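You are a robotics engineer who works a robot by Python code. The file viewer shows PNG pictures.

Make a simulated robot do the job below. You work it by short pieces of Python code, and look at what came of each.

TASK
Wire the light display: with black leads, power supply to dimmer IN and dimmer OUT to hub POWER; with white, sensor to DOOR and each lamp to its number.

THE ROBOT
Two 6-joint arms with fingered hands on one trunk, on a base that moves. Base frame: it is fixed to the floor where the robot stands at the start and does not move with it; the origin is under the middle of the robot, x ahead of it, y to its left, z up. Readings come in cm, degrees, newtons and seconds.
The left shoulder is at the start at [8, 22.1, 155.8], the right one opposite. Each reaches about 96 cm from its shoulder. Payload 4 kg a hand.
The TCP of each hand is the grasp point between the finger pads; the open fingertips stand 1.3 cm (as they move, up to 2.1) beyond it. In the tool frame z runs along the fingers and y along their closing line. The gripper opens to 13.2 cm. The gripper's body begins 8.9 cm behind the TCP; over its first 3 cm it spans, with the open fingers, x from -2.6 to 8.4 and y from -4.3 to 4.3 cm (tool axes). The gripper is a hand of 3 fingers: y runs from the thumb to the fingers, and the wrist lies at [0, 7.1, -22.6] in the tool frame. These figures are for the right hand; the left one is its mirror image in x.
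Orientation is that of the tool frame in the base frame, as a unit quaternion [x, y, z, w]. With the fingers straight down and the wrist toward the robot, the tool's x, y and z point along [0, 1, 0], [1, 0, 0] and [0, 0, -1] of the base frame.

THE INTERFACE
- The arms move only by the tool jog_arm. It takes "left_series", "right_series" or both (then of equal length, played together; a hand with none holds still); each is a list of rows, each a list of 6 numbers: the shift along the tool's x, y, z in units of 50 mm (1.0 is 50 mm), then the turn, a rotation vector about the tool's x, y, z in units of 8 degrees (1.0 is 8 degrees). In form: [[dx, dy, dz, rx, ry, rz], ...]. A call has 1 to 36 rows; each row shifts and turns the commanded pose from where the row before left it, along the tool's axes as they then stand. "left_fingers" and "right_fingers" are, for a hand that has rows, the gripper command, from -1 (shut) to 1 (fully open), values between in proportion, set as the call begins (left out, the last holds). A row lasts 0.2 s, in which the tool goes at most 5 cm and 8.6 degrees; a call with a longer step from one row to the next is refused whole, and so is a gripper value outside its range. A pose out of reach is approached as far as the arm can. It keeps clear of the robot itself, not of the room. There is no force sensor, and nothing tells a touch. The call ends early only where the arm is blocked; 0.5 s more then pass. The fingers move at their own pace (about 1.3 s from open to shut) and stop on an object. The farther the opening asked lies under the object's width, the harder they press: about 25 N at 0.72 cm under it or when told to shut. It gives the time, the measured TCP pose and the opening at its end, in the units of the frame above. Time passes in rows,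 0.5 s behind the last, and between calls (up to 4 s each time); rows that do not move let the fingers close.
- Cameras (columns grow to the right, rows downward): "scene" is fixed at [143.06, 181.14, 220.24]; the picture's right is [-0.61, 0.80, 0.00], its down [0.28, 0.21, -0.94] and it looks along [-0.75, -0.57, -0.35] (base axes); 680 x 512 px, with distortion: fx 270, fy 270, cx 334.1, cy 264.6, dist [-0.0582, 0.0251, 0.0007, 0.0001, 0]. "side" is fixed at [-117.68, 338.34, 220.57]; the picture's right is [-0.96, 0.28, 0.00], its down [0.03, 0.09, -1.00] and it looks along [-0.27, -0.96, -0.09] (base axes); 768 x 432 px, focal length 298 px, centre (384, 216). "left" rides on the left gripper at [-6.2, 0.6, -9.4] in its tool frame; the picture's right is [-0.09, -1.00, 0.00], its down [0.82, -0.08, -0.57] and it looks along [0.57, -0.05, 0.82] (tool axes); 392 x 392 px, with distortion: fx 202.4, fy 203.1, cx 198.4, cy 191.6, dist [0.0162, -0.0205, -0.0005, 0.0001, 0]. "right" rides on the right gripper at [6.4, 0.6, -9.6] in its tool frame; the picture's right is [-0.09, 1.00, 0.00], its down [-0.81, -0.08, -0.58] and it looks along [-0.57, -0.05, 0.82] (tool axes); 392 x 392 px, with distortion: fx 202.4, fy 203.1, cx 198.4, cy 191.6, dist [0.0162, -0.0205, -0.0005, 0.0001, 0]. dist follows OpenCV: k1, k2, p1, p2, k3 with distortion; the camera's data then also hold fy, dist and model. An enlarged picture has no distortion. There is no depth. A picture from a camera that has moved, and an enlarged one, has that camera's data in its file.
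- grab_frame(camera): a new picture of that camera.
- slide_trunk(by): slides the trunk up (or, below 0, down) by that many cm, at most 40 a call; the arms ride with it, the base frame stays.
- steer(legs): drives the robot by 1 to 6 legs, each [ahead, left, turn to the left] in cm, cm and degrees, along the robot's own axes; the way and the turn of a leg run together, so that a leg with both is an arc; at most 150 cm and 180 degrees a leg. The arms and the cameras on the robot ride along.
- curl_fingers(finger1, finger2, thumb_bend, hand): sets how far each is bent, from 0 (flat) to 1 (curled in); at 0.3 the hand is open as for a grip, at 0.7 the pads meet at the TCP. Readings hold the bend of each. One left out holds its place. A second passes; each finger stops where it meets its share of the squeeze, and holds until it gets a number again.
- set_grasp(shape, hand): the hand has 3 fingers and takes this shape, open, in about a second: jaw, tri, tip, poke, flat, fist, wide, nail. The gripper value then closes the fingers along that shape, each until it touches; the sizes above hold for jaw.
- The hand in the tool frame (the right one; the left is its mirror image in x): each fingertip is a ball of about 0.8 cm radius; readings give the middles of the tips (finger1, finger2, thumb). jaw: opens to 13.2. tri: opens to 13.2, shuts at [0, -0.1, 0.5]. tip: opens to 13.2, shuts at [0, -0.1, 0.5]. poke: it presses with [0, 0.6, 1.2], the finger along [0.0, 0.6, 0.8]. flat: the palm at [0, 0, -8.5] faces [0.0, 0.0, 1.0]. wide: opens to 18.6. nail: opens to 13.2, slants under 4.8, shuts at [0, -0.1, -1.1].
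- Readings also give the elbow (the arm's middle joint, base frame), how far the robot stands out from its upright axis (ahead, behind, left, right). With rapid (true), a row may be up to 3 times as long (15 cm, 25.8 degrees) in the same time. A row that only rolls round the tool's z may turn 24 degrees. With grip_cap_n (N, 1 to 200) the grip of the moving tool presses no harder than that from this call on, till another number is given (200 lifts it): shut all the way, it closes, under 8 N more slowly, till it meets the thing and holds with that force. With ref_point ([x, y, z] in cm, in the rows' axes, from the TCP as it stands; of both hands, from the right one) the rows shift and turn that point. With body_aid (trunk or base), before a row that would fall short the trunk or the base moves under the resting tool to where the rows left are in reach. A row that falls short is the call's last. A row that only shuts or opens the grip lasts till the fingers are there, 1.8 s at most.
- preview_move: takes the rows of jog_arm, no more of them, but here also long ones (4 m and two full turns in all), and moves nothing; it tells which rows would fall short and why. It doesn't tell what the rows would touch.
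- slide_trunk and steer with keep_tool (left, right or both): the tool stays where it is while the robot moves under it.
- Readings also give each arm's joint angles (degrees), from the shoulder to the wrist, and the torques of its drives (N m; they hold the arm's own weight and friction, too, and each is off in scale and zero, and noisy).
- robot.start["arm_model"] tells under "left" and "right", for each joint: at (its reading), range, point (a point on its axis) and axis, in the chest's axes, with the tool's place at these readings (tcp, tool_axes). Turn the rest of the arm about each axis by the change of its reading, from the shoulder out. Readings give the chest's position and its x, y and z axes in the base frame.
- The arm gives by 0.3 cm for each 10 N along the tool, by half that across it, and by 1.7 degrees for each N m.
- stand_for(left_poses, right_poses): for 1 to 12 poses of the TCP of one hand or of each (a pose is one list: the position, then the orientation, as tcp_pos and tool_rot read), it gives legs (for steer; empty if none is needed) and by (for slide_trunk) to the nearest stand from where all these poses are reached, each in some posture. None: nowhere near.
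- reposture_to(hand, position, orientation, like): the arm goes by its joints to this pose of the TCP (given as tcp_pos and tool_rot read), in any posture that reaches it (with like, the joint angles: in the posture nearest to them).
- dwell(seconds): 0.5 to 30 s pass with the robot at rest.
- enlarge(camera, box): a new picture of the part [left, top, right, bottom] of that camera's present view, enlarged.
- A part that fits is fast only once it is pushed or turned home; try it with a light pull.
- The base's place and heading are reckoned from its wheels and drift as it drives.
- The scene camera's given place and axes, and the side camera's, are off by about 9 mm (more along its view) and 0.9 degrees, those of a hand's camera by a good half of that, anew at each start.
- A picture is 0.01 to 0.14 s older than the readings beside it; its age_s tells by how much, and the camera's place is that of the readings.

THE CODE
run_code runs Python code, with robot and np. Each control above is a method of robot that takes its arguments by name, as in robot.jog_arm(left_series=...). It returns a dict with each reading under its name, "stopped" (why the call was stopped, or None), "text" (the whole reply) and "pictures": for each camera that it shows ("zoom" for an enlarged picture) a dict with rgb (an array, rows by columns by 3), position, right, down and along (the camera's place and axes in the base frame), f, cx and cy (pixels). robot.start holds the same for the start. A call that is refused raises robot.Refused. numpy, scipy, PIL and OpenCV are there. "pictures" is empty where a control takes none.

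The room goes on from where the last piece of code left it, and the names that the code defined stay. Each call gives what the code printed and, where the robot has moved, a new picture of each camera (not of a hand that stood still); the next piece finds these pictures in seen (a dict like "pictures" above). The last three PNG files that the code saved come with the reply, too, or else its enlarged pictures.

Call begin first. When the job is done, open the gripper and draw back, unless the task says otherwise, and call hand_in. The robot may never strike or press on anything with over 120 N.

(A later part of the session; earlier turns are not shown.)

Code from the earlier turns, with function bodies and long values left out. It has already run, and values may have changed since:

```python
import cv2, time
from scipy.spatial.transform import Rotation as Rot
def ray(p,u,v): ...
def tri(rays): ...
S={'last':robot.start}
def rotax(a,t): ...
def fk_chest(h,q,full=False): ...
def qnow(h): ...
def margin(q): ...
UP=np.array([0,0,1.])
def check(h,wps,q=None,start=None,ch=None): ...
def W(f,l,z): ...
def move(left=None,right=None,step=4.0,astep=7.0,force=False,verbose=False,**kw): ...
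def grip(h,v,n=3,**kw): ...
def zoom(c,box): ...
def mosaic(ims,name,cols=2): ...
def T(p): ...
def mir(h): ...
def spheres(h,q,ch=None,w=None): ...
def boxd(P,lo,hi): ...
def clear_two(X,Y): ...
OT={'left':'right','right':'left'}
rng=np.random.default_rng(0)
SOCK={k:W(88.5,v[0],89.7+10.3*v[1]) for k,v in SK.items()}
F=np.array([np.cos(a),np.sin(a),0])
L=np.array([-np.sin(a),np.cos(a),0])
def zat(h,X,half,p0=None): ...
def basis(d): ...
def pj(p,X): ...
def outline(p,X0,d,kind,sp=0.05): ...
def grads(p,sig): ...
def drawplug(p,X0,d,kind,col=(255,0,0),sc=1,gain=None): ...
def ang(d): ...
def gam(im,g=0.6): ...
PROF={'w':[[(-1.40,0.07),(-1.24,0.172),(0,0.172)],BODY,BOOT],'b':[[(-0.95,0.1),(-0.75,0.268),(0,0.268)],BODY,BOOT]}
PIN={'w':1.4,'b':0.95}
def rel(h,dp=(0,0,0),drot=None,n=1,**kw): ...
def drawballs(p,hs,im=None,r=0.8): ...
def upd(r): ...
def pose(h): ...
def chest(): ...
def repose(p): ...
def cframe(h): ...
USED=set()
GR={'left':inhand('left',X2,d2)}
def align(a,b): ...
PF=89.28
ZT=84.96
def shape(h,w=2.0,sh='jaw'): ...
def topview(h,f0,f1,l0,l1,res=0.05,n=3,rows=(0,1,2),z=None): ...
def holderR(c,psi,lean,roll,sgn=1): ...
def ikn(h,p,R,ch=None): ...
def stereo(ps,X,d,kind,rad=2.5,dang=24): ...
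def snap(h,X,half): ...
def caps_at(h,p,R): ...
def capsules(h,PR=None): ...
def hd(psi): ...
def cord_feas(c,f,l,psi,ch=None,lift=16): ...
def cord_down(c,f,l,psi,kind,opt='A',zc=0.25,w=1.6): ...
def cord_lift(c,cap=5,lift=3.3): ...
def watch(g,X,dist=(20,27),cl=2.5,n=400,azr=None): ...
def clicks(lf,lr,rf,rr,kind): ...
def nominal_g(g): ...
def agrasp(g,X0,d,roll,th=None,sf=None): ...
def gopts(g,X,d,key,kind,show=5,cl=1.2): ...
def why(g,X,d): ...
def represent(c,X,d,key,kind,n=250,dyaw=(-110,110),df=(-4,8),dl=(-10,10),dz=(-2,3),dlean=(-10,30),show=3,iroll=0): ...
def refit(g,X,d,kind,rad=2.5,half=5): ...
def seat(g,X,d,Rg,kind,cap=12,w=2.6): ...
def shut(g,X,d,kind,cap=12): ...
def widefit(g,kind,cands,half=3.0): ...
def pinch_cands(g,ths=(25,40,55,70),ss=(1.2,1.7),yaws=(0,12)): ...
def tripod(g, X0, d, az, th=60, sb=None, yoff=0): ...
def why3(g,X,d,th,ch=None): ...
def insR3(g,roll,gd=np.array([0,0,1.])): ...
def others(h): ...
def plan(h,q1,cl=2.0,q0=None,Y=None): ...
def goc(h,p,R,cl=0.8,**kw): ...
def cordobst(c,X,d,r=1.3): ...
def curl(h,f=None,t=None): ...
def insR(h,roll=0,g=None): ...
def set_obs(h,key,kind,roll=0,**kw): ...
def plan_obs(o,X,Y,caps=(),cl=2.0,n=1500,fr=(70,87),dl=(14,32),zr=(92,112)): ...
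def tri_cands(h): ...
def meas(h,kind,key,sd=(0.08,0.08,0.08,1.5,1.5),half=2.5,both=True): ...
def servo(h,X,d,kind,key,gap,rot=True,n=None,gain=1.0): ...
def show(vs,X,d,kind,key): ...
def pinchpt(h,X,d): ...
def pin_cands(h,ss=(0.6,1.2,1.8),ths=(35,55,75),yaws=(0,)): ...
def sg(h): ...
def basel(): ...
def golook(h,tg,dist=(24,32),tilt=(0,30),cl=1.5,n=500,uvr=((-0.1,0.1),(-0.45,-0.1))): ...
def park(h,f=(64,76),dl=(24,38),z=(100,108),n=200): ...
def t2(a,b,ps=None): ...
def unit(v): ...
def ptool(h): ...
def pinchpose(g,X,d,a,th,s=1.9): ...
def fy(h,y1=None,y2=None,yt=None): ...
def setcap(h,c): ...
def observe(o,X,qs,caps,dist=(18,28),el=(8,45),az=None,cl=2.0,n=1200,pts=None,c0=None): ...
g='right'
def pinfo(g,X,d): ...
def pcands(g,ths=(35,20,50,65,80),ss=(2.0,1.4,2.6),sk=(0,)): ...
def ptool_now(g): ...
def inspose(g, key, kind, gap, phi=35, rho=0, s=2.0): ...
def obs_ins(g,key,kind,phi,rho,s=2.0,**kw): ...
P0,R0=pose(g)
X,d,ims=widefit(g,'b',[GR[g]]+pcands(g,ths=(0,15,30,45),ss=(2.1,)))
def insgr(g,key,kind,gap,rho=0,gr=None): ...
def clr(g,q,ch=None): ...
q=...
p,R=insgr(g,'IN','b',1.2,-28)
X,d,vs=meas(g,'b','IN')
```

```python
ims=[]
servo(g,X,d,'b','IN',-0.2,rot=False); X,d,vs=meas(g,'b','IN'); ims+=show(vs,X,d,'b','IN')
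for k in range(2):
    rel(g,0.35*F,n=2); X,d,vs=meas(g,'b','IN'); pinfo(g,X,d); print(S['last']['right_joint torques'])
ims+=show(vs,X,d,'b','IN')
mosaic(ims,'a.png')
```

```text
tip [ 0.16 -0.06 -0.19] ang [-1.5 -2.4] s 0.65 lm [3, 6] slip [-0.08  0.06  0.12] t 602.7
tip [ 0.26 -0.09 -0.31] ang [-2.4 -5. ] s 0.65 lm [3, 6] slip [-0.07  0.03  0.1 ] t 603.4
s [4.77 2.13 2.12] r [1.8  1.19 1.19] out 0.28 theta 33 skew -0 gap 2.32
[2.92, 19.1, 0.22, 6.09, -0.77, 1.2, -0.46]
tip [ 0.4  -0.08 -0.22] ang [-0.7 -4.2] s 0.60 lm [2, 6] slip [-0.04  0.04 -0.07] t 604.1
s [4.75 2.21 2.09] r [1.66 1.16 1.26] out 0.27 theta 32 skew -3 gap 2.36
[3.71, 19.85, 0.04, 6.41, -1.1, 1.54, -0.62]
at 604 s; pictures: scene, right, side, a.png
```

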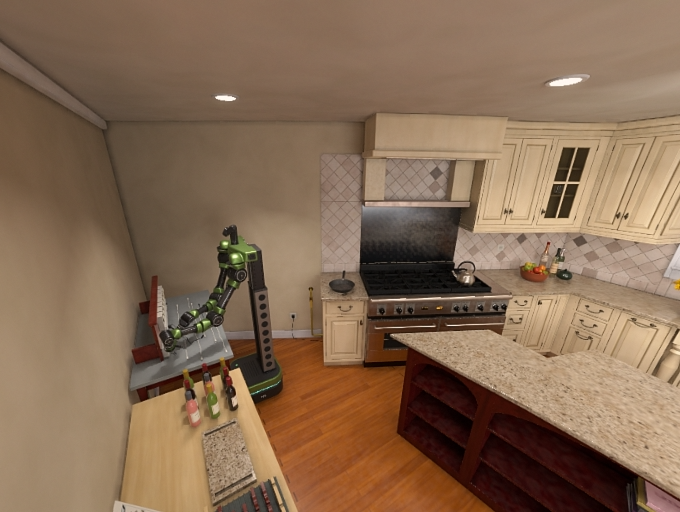

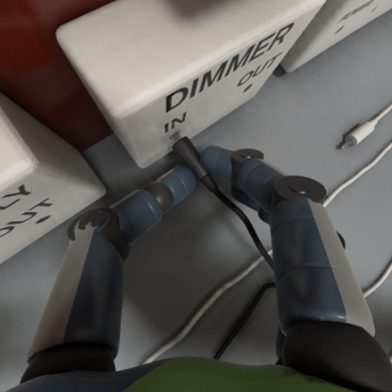

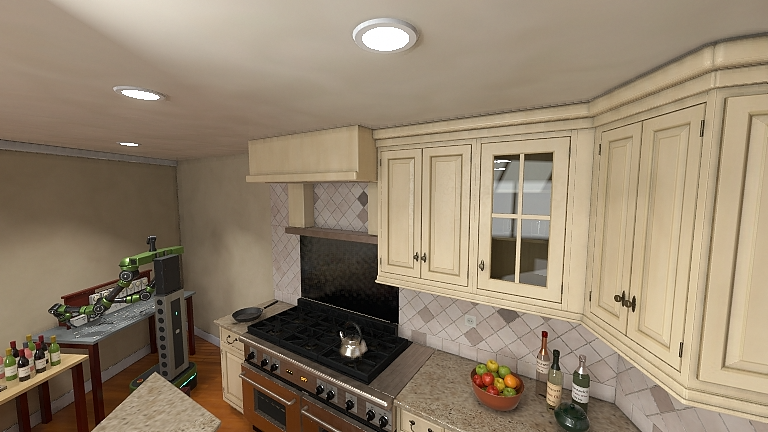

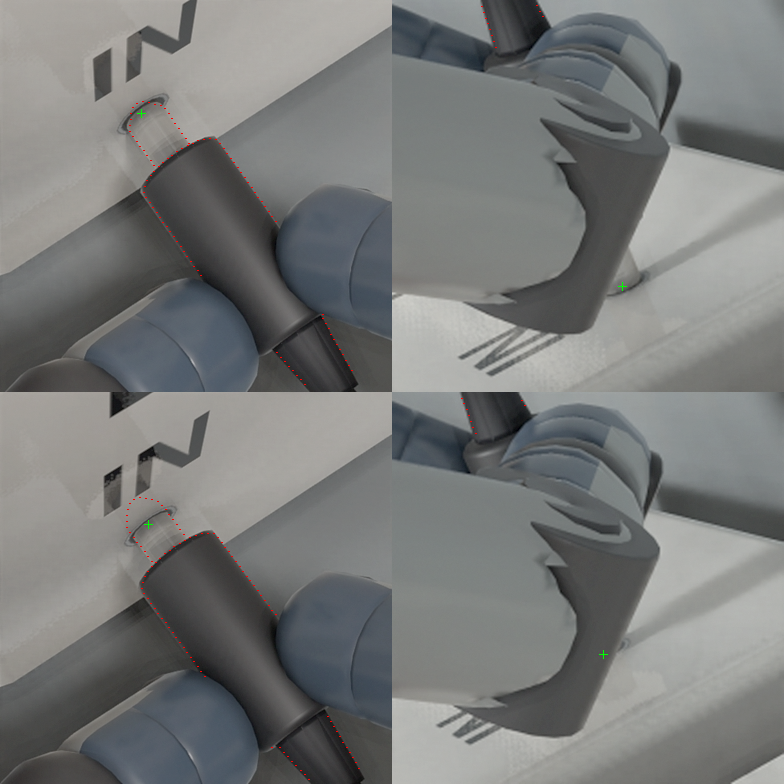

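```python
ims=[]
for k in range(2):
    rel(g,0.3*F,n=2); X,d,vs=meas(g,'b','IN'); pinfo(g,X,d); print(S['last']['right_joint torques']); ims+=show(vs,X,d,'b','IN')
mosaic(ims,'a.png')
```

```text
tip [ 0.49 -0.05 -0.15] ang [ 0.7 -2.9] s 0.58 lm [2, 5] slip [-0.02  0.11 -0.16] t 604.9
s [4.65 2.09 1.91] r [1.53 1.15 1.3 ] out 0.29 theta 30 skew -4 gap 2.39
[4.46, 20.89, -0.06, 6.76, -1.42, 1.87, -0.72]
tip [ 0.57 -0.03 -0.13] ang [ 2.5 -3. ] s 0.58 lm [3, 4] slip [-0.24  0.17 -0.08] t 605.8
s [4.39 1.83 1.72] r [1.37 1.14 1.26] out 0.39 theta 29 skew -3 gap 2.26
[4.69, 20.56, 0.05, 6.69, -1.4, 1.68, -0.77]
at 606 s; pictures: scene, right, side, a.png
```

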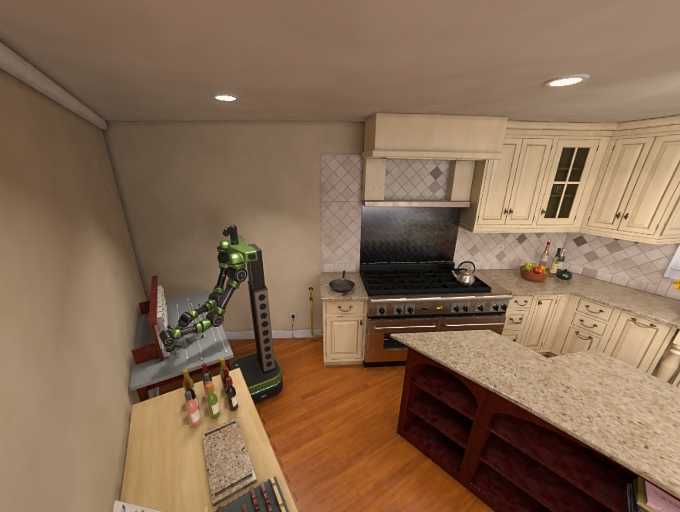

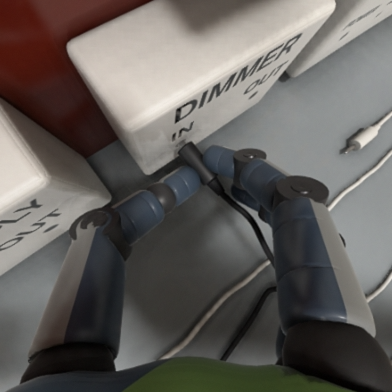

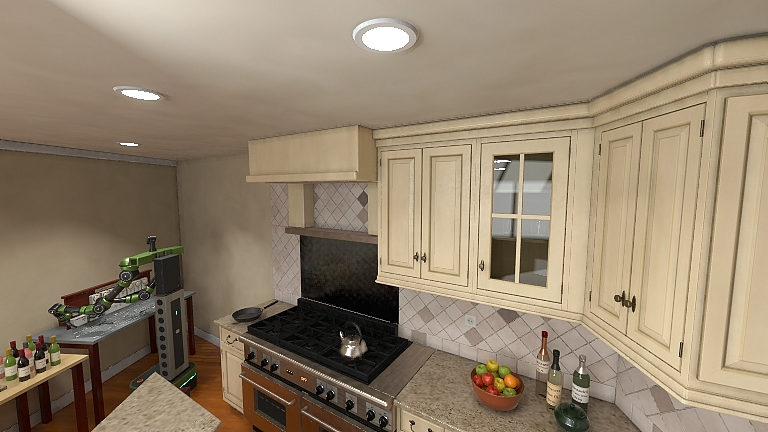

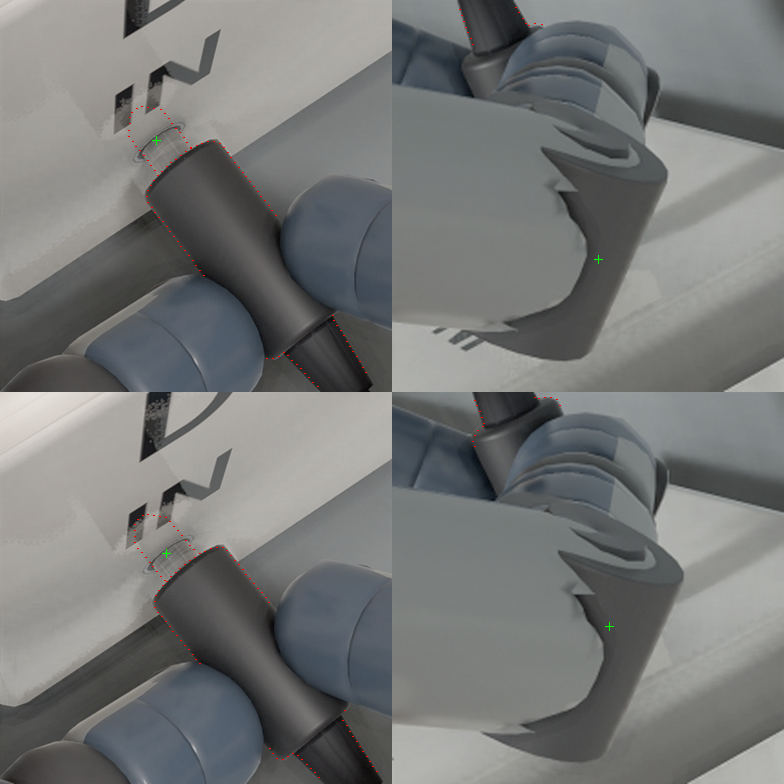

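```python
print(PROF)
rel(g,-0.45*F,n=2); print(S['last']['right_joint torques'])
X,d,vs=meas(g,'b','IN'); ims=show(vs,X,d,'b','IN')
fy(g,1.7,None,1.7); print(S['last']['right_joint torques'])
rel(g,-1.2*F,n=2)
vs=[snap(k,SOCK['IN']-1.8*F,2.8) for k in (g,OT[g])]
mosaic(ims+vs,'a.png')
```

```text
{'w': [[(-1.4, 0.07), (-1.24, 0.172), (0, 0.172)], [(0, 0.54), (0.05, 0.59), (2.55, 0.59), (2.6, 0.54)], [(2.6, 0.37), (3.6, 0.27)]], 'b': [[(-0.95, 0.1), (-0.75, 0.268), (0, 0.268)], [(0, 0.54), (0.05, 0.59), (2.55, 0.59), (2.6, 0.54)], [(2.6, 0.37), (3.6, 0.27)]]}
[1.66, 17.14, -0.16, 5.94, -0.68, 0.65, -0.23]
tip [ 0.56 -0.01 -0.08] ang [3.  0.3] s 0.60 lm [2, 4] slip [-0.03 -0.03  0.03] t 606.5
[1.4, 17.59, 0.05, 5.65, -0.51, 0.55, -0.17]
at 608 s; pictures: scene, right, side, a.png
```

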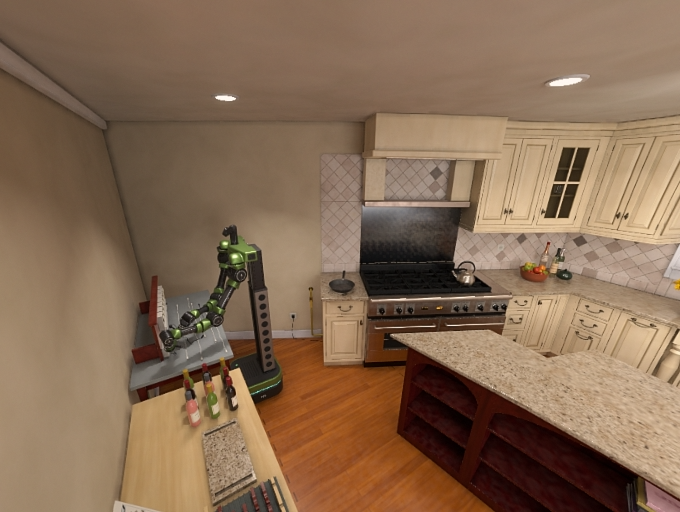

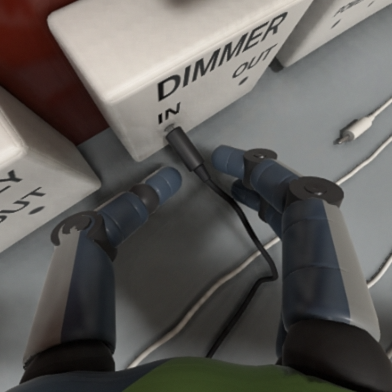

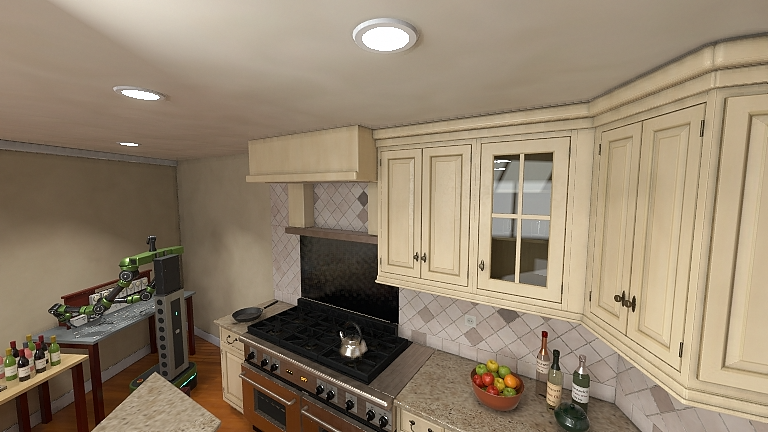

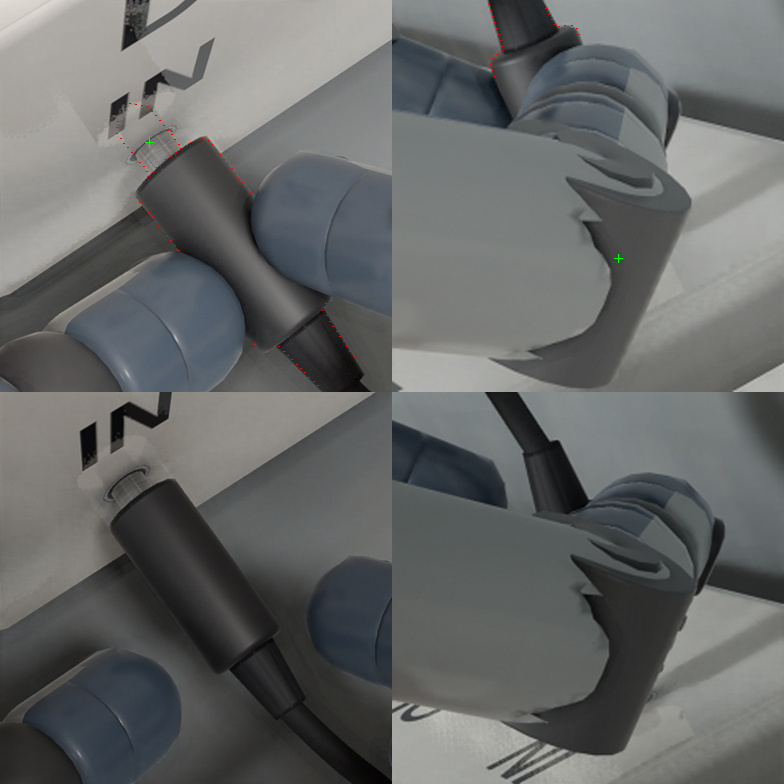

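```python
def fit_in(ps,key,kind,dep=0.5,sd=(0.25,2.5,2.5),iters=9,N=300,sat=0.04,lat=0.012):
    x0=np.array([dep,0,0,0,0.]); Cv=np.diag(np.r_[sd,lat,lat]**2); pol=-1 if kind=='b' else 0; So=SOCK[key]
    def mk(x):
        x=np.atleast_2d(x); Rm=Rot.from_rotvec(np.radians(x[:,1:2]*UP-x[:,2:3]*L)).as_matrix(); dd=Rm@F
        return So+x[:,3:4]*L+x[:,4:5]*UP-(PIN[kind]-x[:,:1])*dd,Rm
    B0=basis(F)
    for it in range(iters):
        X0,Rm0=mk(x0); d0=Rm0[0]@F; Bq=basis(d0); x=rng.multivariate_normal(x0,Cv,N if it else 3*N); x[0]=x0; X,Rm=mk(x); Bs=Rm@(Rm0[0].T@Bq); sc=np.zeros(len(x)); tot=1e-9
        for p in ps:
            M,n,part=outline(p,X0[0],d0,kind); k=part>0; M,n,part=M[k],n[k],part[k]
            if not len(M): continue
            sig=float(np.clip(0.2*np.sqrt(Cv[0,0])*p['f']/np.linalg.norm(So-p['position']),0,4)); gx,gy=grads(p,0 if sig<0.7 else round(sig))
            uv=pj(p,X[:,None]+np.einsum('nij,mj->nmi',Bs,M)).astype(np.float32)
            gg=cv2.remap(gx,uv[...,0],uv[...,1],cv2.INTER_LINEAR)*n[:,0]+cv2.remap(gy,uv[...,0],uv[...,1],cv2.INTER_LINEAR)*n[:,1]; g0=np.abs(gg)
            if pol: g0=np.maximum(-pol*gg,0.25*g0)
            w=np.array([1.3,1,0.6])[part]; sc+=(g0/(g0+sat)*w).sum(1); tot+=w.sum()
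        sc-=0.3*((x[:,3]/lat)**2+(x[:,4]/lat)**2)*0.5
        o=np.argsort(-sc)[:max(12,len(x)//20)]; m=x[o].mean(0); Cv=np.cov(x[o].T)*1.2+0.2*Cv; x0=m
    X,Rm=mk(x0); d=Rm[0]@F; print('%s depth %.2f of %.2f  yaw %.1f pitch %.1f  s %.2f'%(key,x0[0],PIN[kind],x0[1],x0[2],sc.max()/tot)); return X[0],d,x0[0]
def inviews(g,key,both=True,half=2.8):
    vs=[snap(k,SOCK[key]-1.7*F,half) for k in ((g,OT[g]) if both else (g,))]
    for z in vs: repose(z)
    return vs
def ptool(h,dy=2.14):
    m=mir(h)[0]; u=unit([1.19*m,dy,0.13]); e1=np.array([dy*m,-1.19,0]); e1=unit(e1-u*(e1@u)); return e1,u,np.cross(e1,u)*m,np.array([0.625*m,0,0.465])
def pinchpose(g,X,d,a,th,s=1.9,dy=2.14):
    e1,u,e3,PC=ptool(g,dy); a=unit(a-d*(a@d)); t=np.radians(th); e1w=np.cos(t)*d-np.sin(t)*a; e3w=np.sin(t)*d+np.cos(t)*a; uw=np.cross(e3w,e1w)*mir(g)[0]
    R=np.stack([e1w,uw,e3w],1)@np.stack([e1,u,e3],1).T; return X-s*d-R@PC,R
def avec(g,rho): return rotax(F,np.radians(-rho*sg(g)))@(-UP)
def tq(h): return np.array(S['last'][h+'_joint torques'])[[0,1,3,4,5,6]]
def force(h,t0,X=None):
    q=qnow(h); c,C=chest(); P,R,pts,axs=fk_chest(h,q,True); X=P if X is None else (X-c)@C
    J=np.array([np.cross(a_,X-p_) for p_,a_ in zip(pts,axs)])/100; w=np.array([1,1,1,2.5,2.5,2.5]); f=np.linalg.lstsq(J*w[:,None],(tq(h)-t0)*w,rcond=None)[0]; return T(C@f)
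X,d,dep=fit_in(inviews(g,'IN'),'IN','b',0.55)
p,R=pinchpose(g,X,F,avec(g,-15),42,3.15,1.75); print(check(g,[(p,R)]))
move(right=[(p,R)],step=1,astep=4)
vs=inviews(g,'IN'); X,d,dep=fit_in(vs,'IN','b',0.55); pinfo(g,X,d)
mosaic([drawballs(z,[g],drawplug(z,X,d,'b')) for z in vs],'a.png')
```

```text
IN depth 0.58 of 0.95  yaw 1.0 pitch 3.4  s 0.62
{'margin': 19.0, 'jump': np.float64(7.7), 'err': 0, 'q5': np.float64(38.3), 'q': array([-41.9,  13.9,  83.7, -22.7, -38.3, 153. ])}
IN depth 0.57 of 0.95  yaw 0.9 pitch 3.6  s 0.80
s [5.83 3.76 2.93] r [2.14 1.79 1.82] out 0.26 theta 39 skew -13 gap 3.66
at 610 s; pictures: scene, right, side, a.png
```

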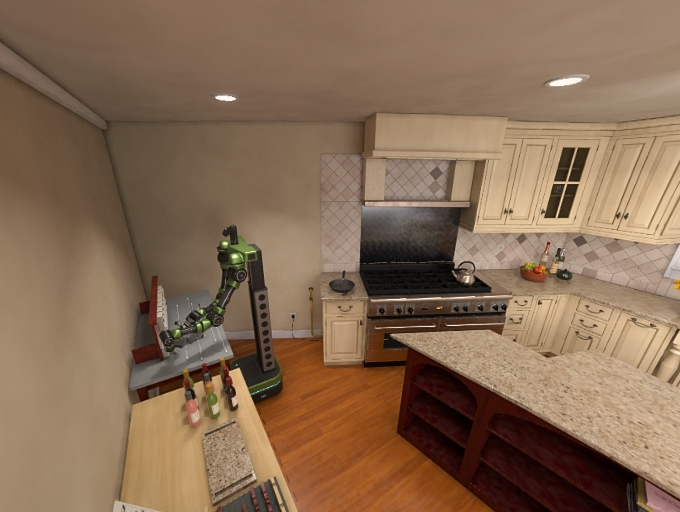

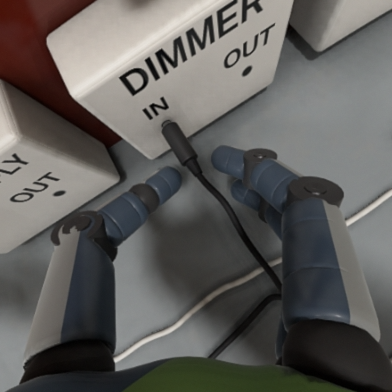

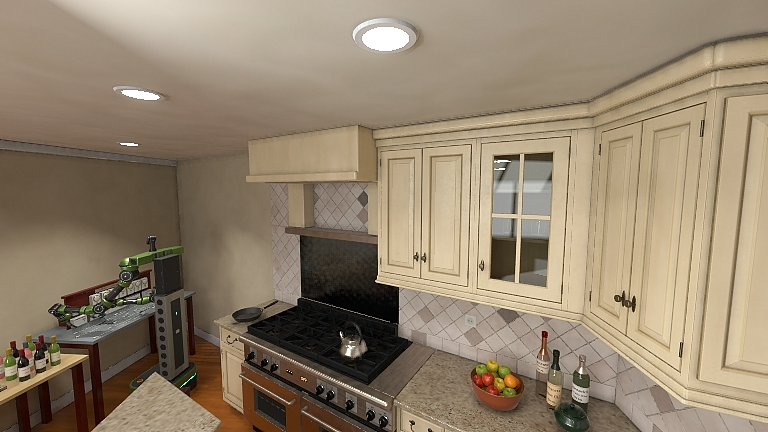

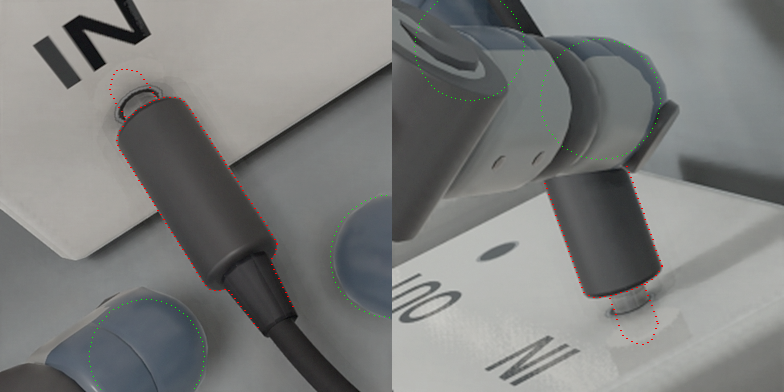

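```python
p,R=pinchpose(g,X,unit(d+F*0.3),avec(g,-15),42,3.1,1.75); move(right=[(p,R)],step=1,astep=4)
t0=tq(g); print(fy(g,1.15,None,1.2)); print(fy(g,0.62,None,0.68)); print('F',force(g,t0))
vs=inviews(g,'IN'); X,d,dep=fit_in(vs,'IN','b',dep); s_=pinfo(g,X,d); ims=[drawballs(z,[g],drawplug(z,X,d,'b')) for z in vs]
def onaxis(g,key,X,d,s,k=1.0):
    e=SOCK[key]-(X-s*d); return (e-F*(e@F))*k
for k in range(2):
    rel(g,0.5*F+onaxis(g,'IN',X,d,s_,0.8),n=2); print('F',force(g,t0),S['last']['right_fingertips'])
    vs=inviews(g,'IN'); X,d,dep=fit_in(vs,'IN','b',dep+0.1); s_=pinfo(g,X,d)
mosaic(ims+[drawplug(z,X,d,'b') for z in vs],'a.png')
```

```text
[[ 1.17  1.32  0.55]
 [-1.18  2.93  0.47]
 [-0.01 -1.22  0.44]]
[[ 1.16  0.8   0.5 ]
 [-1.18  2.93  0.47]
 [ 0.07 -0.76  0.49]]
F [ 1.77  0.31 -0.21]
IN depth 0.56 of 0.95  yaw 0.4 pitch 3.1  s 0.80
s [5.54 3.17 3.13] r [2.43 0.94 0.97] out 0.01 theta 42 skew -1 gap 1.90
F [8.17 0.51 2.02] [[1.2, 0.85, 0.47], [-1.18, 2.93, 0.47], [0.01, -0.83, 0.31]]
IN depth 0.69 of 0.95  yaw -3.3 pitch 0.3  s 0.77
s [5.22 3.02 3.19] r [2.87 1.17 0.9 ] out -0.12 theta 45 skew 5 gap 2.06
F [12.72  0.57  0.56] [[1.16, 0.7, 0.35], [-1.18, 2.93, 0.47], [0.02, -0.9, 0.24]]
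IN depth 0.97 of 0.95  yaw -1.5 pitch 0.3  s 0.80
s [5.28 3.09 3.17] r [2.83 1.02 0.94] out -0.03 theta 45 skew 2 gap 1.97
at 615 s; pictures: scene, right, side, a.png
```

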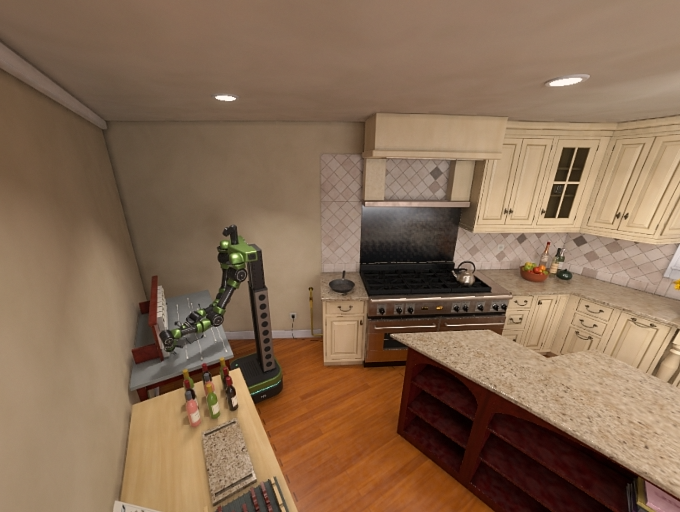

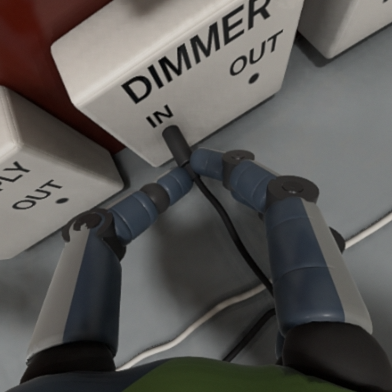

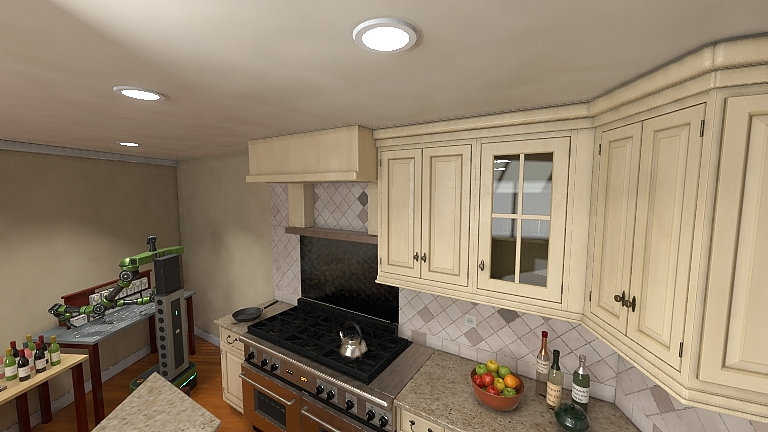

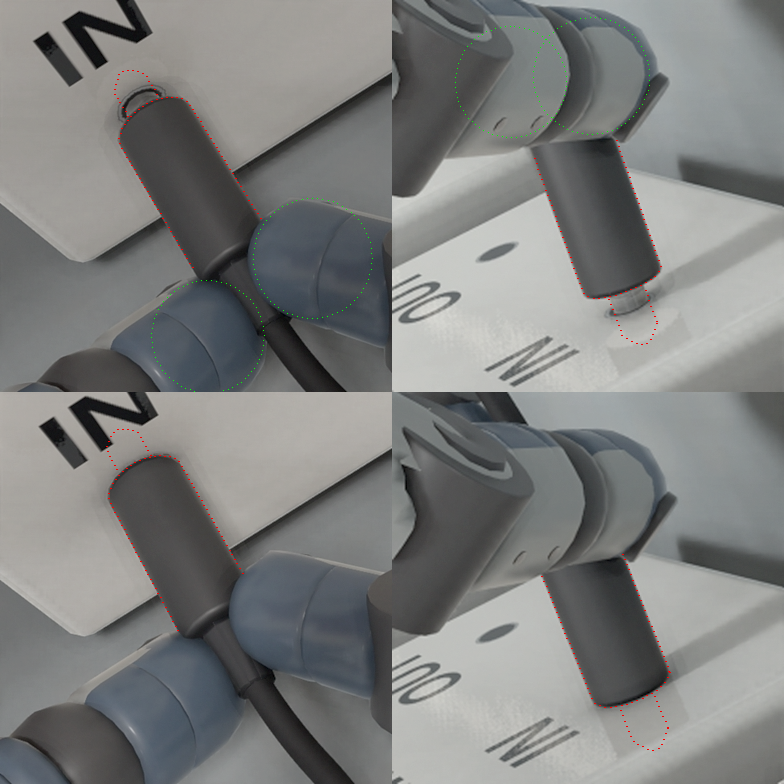

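```python
rel(g,0.15*F,n=1); print('F',force(g,t0))
rel(g,-0.7*F,n=2); f=force(g,t0); print('F',f)
if f[0]>-2: rel(g,-(f[0]+3)*0.04*F,n=1); print('F',force(g,t0))
vs=inviews(g,'IN'); X,d,dep=fit_in(vs,'IN','b',0.9); pinfo(g,X,d)
fy(g,2.0,None,2.0); print('F',force(g,t0))
P,R=pose(g); move(right=[(P-2*R[:,2],R),(P-6*R[:,2]+2*UP,R)],step=2)
vs=inviews(g,'IN'); X,d,dep=fit_in(vs,'IN','b',0.9); USED.add('IN')
mosaic([drawplug(z,X,d,'b') for z in vs],'a.png')
```

```text
F [11.43 -5.01 -0.69]
F [ 3.06 -1.39  1.28]
F [-2.41 -0.76  0.94]
IN depth 0.97 of 0.95  yaw 0.2 pitch -1.4  s 0.80
s [5.34 3.15 3.17] r [2.78 0.98 1.04] out -0.03 theta 47 skew 0 gap 2.02
F [-0.14  0.11  0.62]
IN depth 0.97 of 0.95  yaw 0.9 pitch -0.7  s 0.81
at 620 s; pictures: scene, right, side, a.png
```

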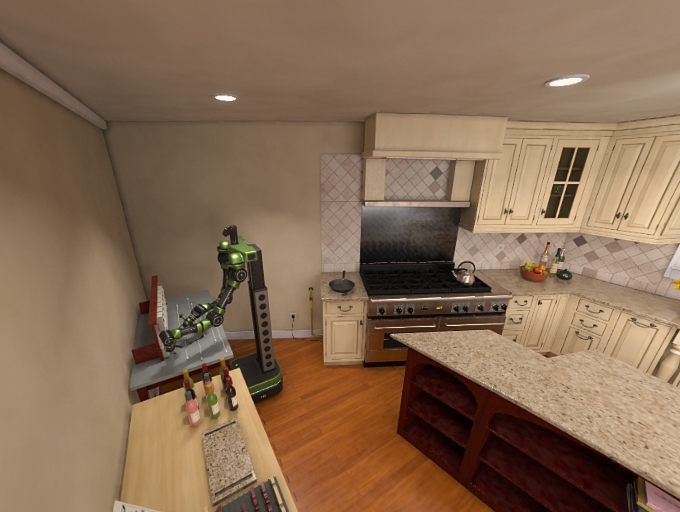

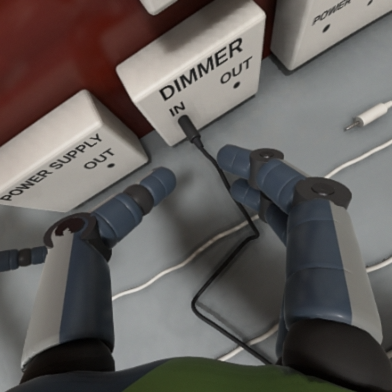

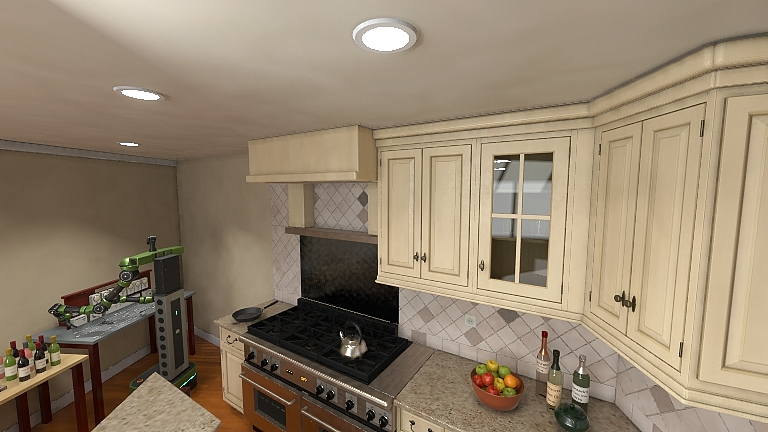

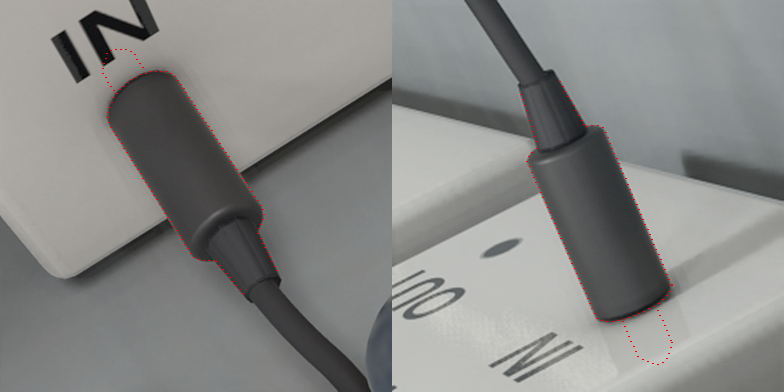

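```python
P,R=pose('right'); move(right=[(P+7*UP-3*F-5*L,R)])
observe('left',W(66,-1,ZT+1),[],[],dist=(24,30),el=(35,60),az=(60,120))
golook('right',W(69,-2,ZT),dist=(24,30),tilt=(15,35))
mosaic([topview('right',52,90,-20,18,0.07)],'a.png',1)
```

```text
at 626 s; pictures: scene, right, left, side, a.png
```

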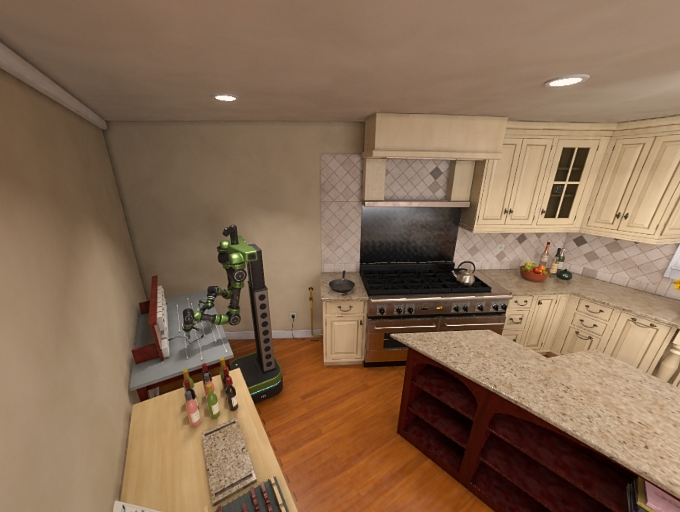

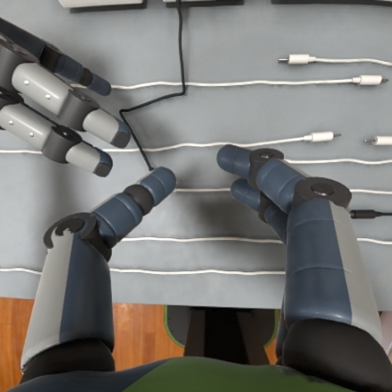

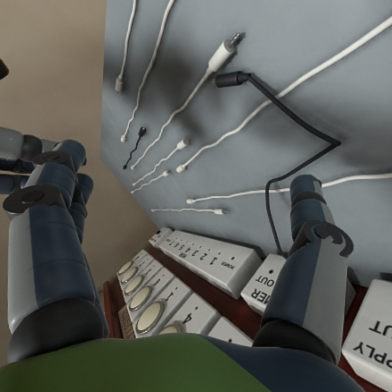

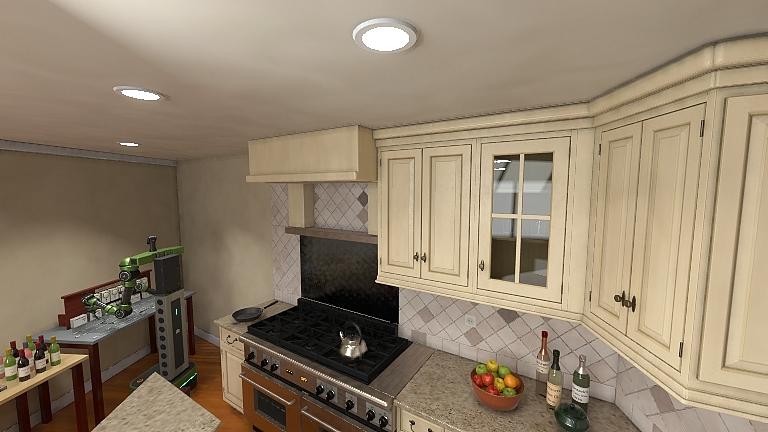

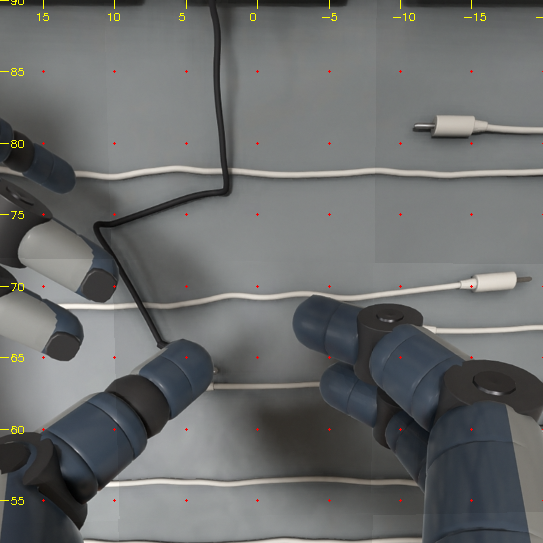

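```python
def openhand(h): return grip(h,1.0,n=3,grip_cap_n=200) if S['last'][h+'_shape']=='jaw' else upd(robot.set_grasp(shape='jaw',hand=h))
openhand('right')
zl=zat('left',W(68,6,ZT+1),7); zr=zat('right',W(68,6,ZT+1),7)
mosaic([gam(zl['rgb'],0.7),gam(zr['rgb'],0.7)],'a.png')
```

```text
at 627 s; pictures: scene, right, side, a.png
```

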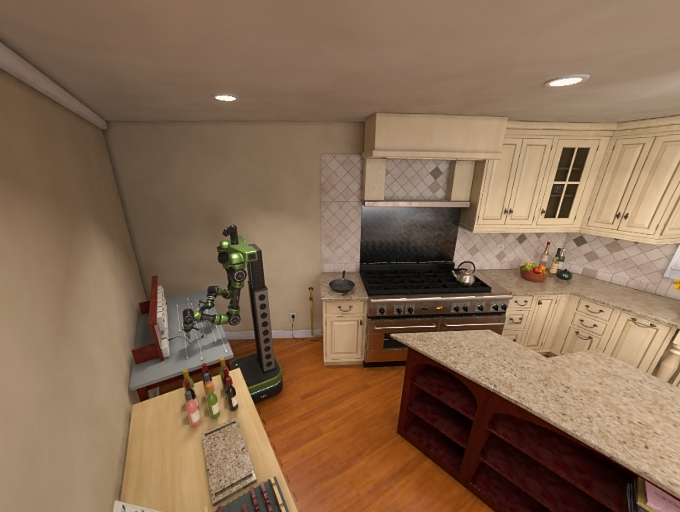

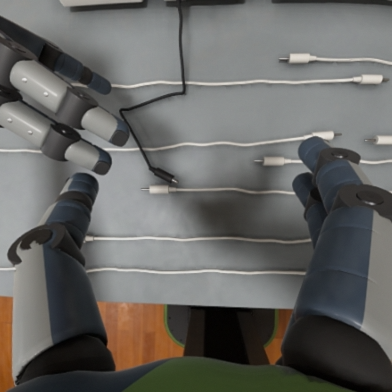

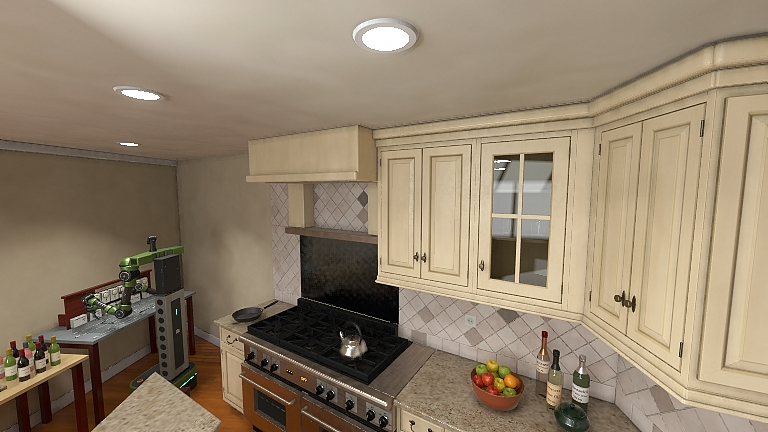

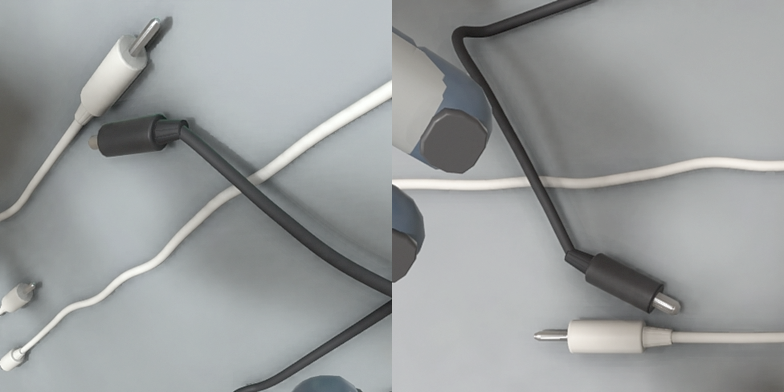

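```python
def cord3(la,lb,ps=None,n=8,off=392):
    ps=ps or (zl,zr); la=np.array(la,float); lb=np.array(lb,float)-[off,0]
    def rs(pl,n):
        s=np.r_[0,np.cumsum(np.linalg.norm(np.diff(pl,axis=0),axis=1))]; t=np.linspace(0,s[-1],n); return np.stack([np.interp(t,s,pl[:,k]) for k in (0,1)],1)
    B=[ray(ps[1],*b) for b in rs(lb,200)]; out=[]
    for a in rs(la,n):
        r=ray(ps[0],*a); c=[tri([r,b]) for b in B]; X,e=min(c,key=lambda x:x[1].sum()); out.append(X); print(T(X)-[0,0,ZT],e[0].round(2))
    return np.array(out)
Xa=t2((101,140),(654,298))[0]; Xb=t2((183,128),(570,256))[0]
X,d,s=stereo([zl,zr],Xa,unit(Xa-Xb),'b',rad=0.8); print('h at 2.0',T(X-2*d)[2]-ZT)
C3=cord3([(183,128),(250,188),(315,252),(388,290)],[(570,256),(535,180),(497,112),(459,40)])
mosaic([drawplug(z,X,d,'b') for z in (zl,zr)],'a.png')
```

```text
stereo det [0.66, 0.71] miss [0.03 0.03] fit [64.34  3.53 85.56] [-116.06   -0.91] 0.7 vs pred [ 0.07 -0.05 -0.36]
h at 2.0 0.6337046090290954
[65.89  6.71  0.59] 0.01
[67.12  7.28  0.74] 0.0
[68.32  7.83  0.91] 0.01
[69.46  8.42  1.18] 0.0
[70.56  9.    1.5 ] 0.0
[71.58  9.53  1.69] 0.0
[72.52 10.09  1.57] 0.01
[73.43 10.61  1.42] 0.0
at 627 s; pictures: a.png
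```

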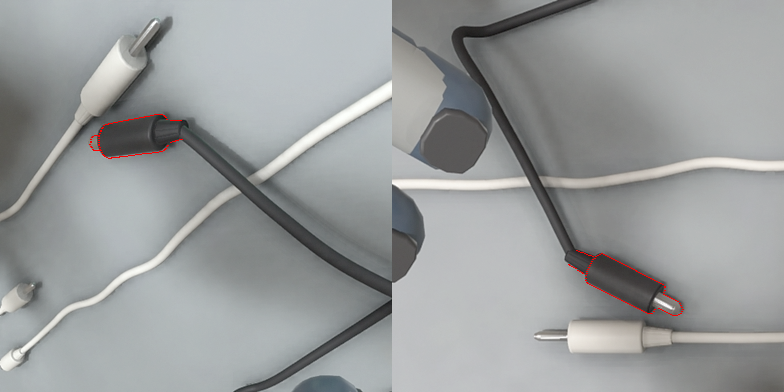

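```python
for gg in ('right','left'):
  for phi in (35,45,55):
    print(gg,phi,[(rho,None if (q:=ikn(gg,*inspose(gg,'PS','b',-0.95,phi,rho,2.1))) is None else (q[3:].round(0).astype(int).tolist(),round(margin(q)))) for rho in (-25,-12,0,12)])
print(cord_feas('left',71.6,9.5,-153)); print(cord_feas('right',71.6,9.5,-153))
for psi in (-130,-110,-90):
    print(psi,[(ln,(q:=ikn('left',W(72,9,95),holderR('left',psi,ln,0))) is not None and q.round(0).astype(int).tolist()) for ln in (0,15,30)])
mosaic([cframe('left')['rgb'][:8,:8]],'a.png',1)
```

```text
right 35 [(-25, ([-46, -31, 161], 11)), (-12, ([-46, -24, 171], 1)), (0, ([-53, -16, -174], -2)), (12, ([-78, -10, -140], 32))]
right 45 [(-25, ([-35, -40, 155], 17)), (-12, ([-28, -33, 158], 14)), (0, ([-23, -25, 161], 11)), (12, ([-17, -16, 165], 7))]
right 55 [(-25, ([-27, -48, 154], 18)), (-12, ([-18, -42, 153], 19)), (0, ([-8, -35, 153], 19)), (12, ([4, -27, 150], 22))]
left 35 [(-25, ([29, -33, 76], 46)), (-12, ([48, -34, 70], 46)), (0, ([64, -35, 65], 47)), (12, ([80, -38, 61], 49))]
left 45 [(-25, ([16, -44, 94], 44)), (-12, ([33, -44, 90], 43)), (0, ([48, -44, 86], 44)), (12, ([64, -46, 82], 46))]
left 55 [(-25, ([9, -56, 105], 45)), (-12, ([25, -55, 102], 43)), (0, ([39, -55, 99], 44)), (12, ([54, -56, 96], 46))]
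{'A': ([28, 17, 6], [1, -2, 108, 35, -87, 121]), 'B': ([-12, -22, -30], [-15, 10, 94, -37, -128, -64])}
{'A': ([25, 15, 7], [-37, 26, 72, 39, -90, 102]), 'B': ([8, -1, -9], [-51, 33, 60, -38, -107, -74])}
-130 [(0, [-2, 1, 123, 23, -90, 150]), (15, [5, 6, 116, 36, -96, 154]), (30, [10, 10, 107, 48, -100, 158])]
-110 [(0, [-6, -1, 125, 8, -85, 169]), (15, [3, 1, 121, 25, -88, 170]), (30, [11, 3, 115, 41, -89, 172])]
-90 [(0, [-10, -1, 125, -7, -85, -171]), (15, [0, -2, 125, 11, -82, -171]), (30, [9, -3, 122, 29, -79, -172])]
at 627 s; pictures: a.png
```

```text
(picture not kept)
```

```python
def holdpose(c,X,psi,opt='A',lean=0):
    R=holderR(c,psi,lean,0,1 if opt=='A' else -1); return X-R@np.array([0,0,-1.12]),R
c='left'; g='right'; Xc=C3[5].copy(); psi=-153
pg,Rg=holdpose(c,Xc-0.1*UP,psi)
observe(g,W(67,5,ZT+4),[ikn(c,pg,Rg),ikn(c,pg+9*UP,Rg)],[],dist=(20,26),el=(20,40),az=(-110,-60))
shape(c,1.8,'nail')
goc(c,pg+4*UP,Rg,0.5); move(left=[(pg+1.5*UP,Rg),(pg,Rg)],step=1.2)
ims=[zat(c,Xc,3.5),zat(g,Xc,3.5)]
grip(c,-1,n=4,grip_cap_n=4)
p1,R1=holdpose(c,Xc+8*UP+0*F,-140,'A',20)
move(left=[(pg+2*UP,Rg),(p1,R1)],step=1.2,astep=4); upd(robot.dwell(seconds=1))
zl=zat('left',Xc+4*UP+5*hd(-140),7); zr=zat('right',Xc+4*UP+5*hd(-140),7)
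mosaic([gam(zl['rgb'],0.7),gam(zr['rgb'],0.7)]+ims,'a.png')
```

```text
at 653 s; pictures: scene, right, left, side, a.png
```

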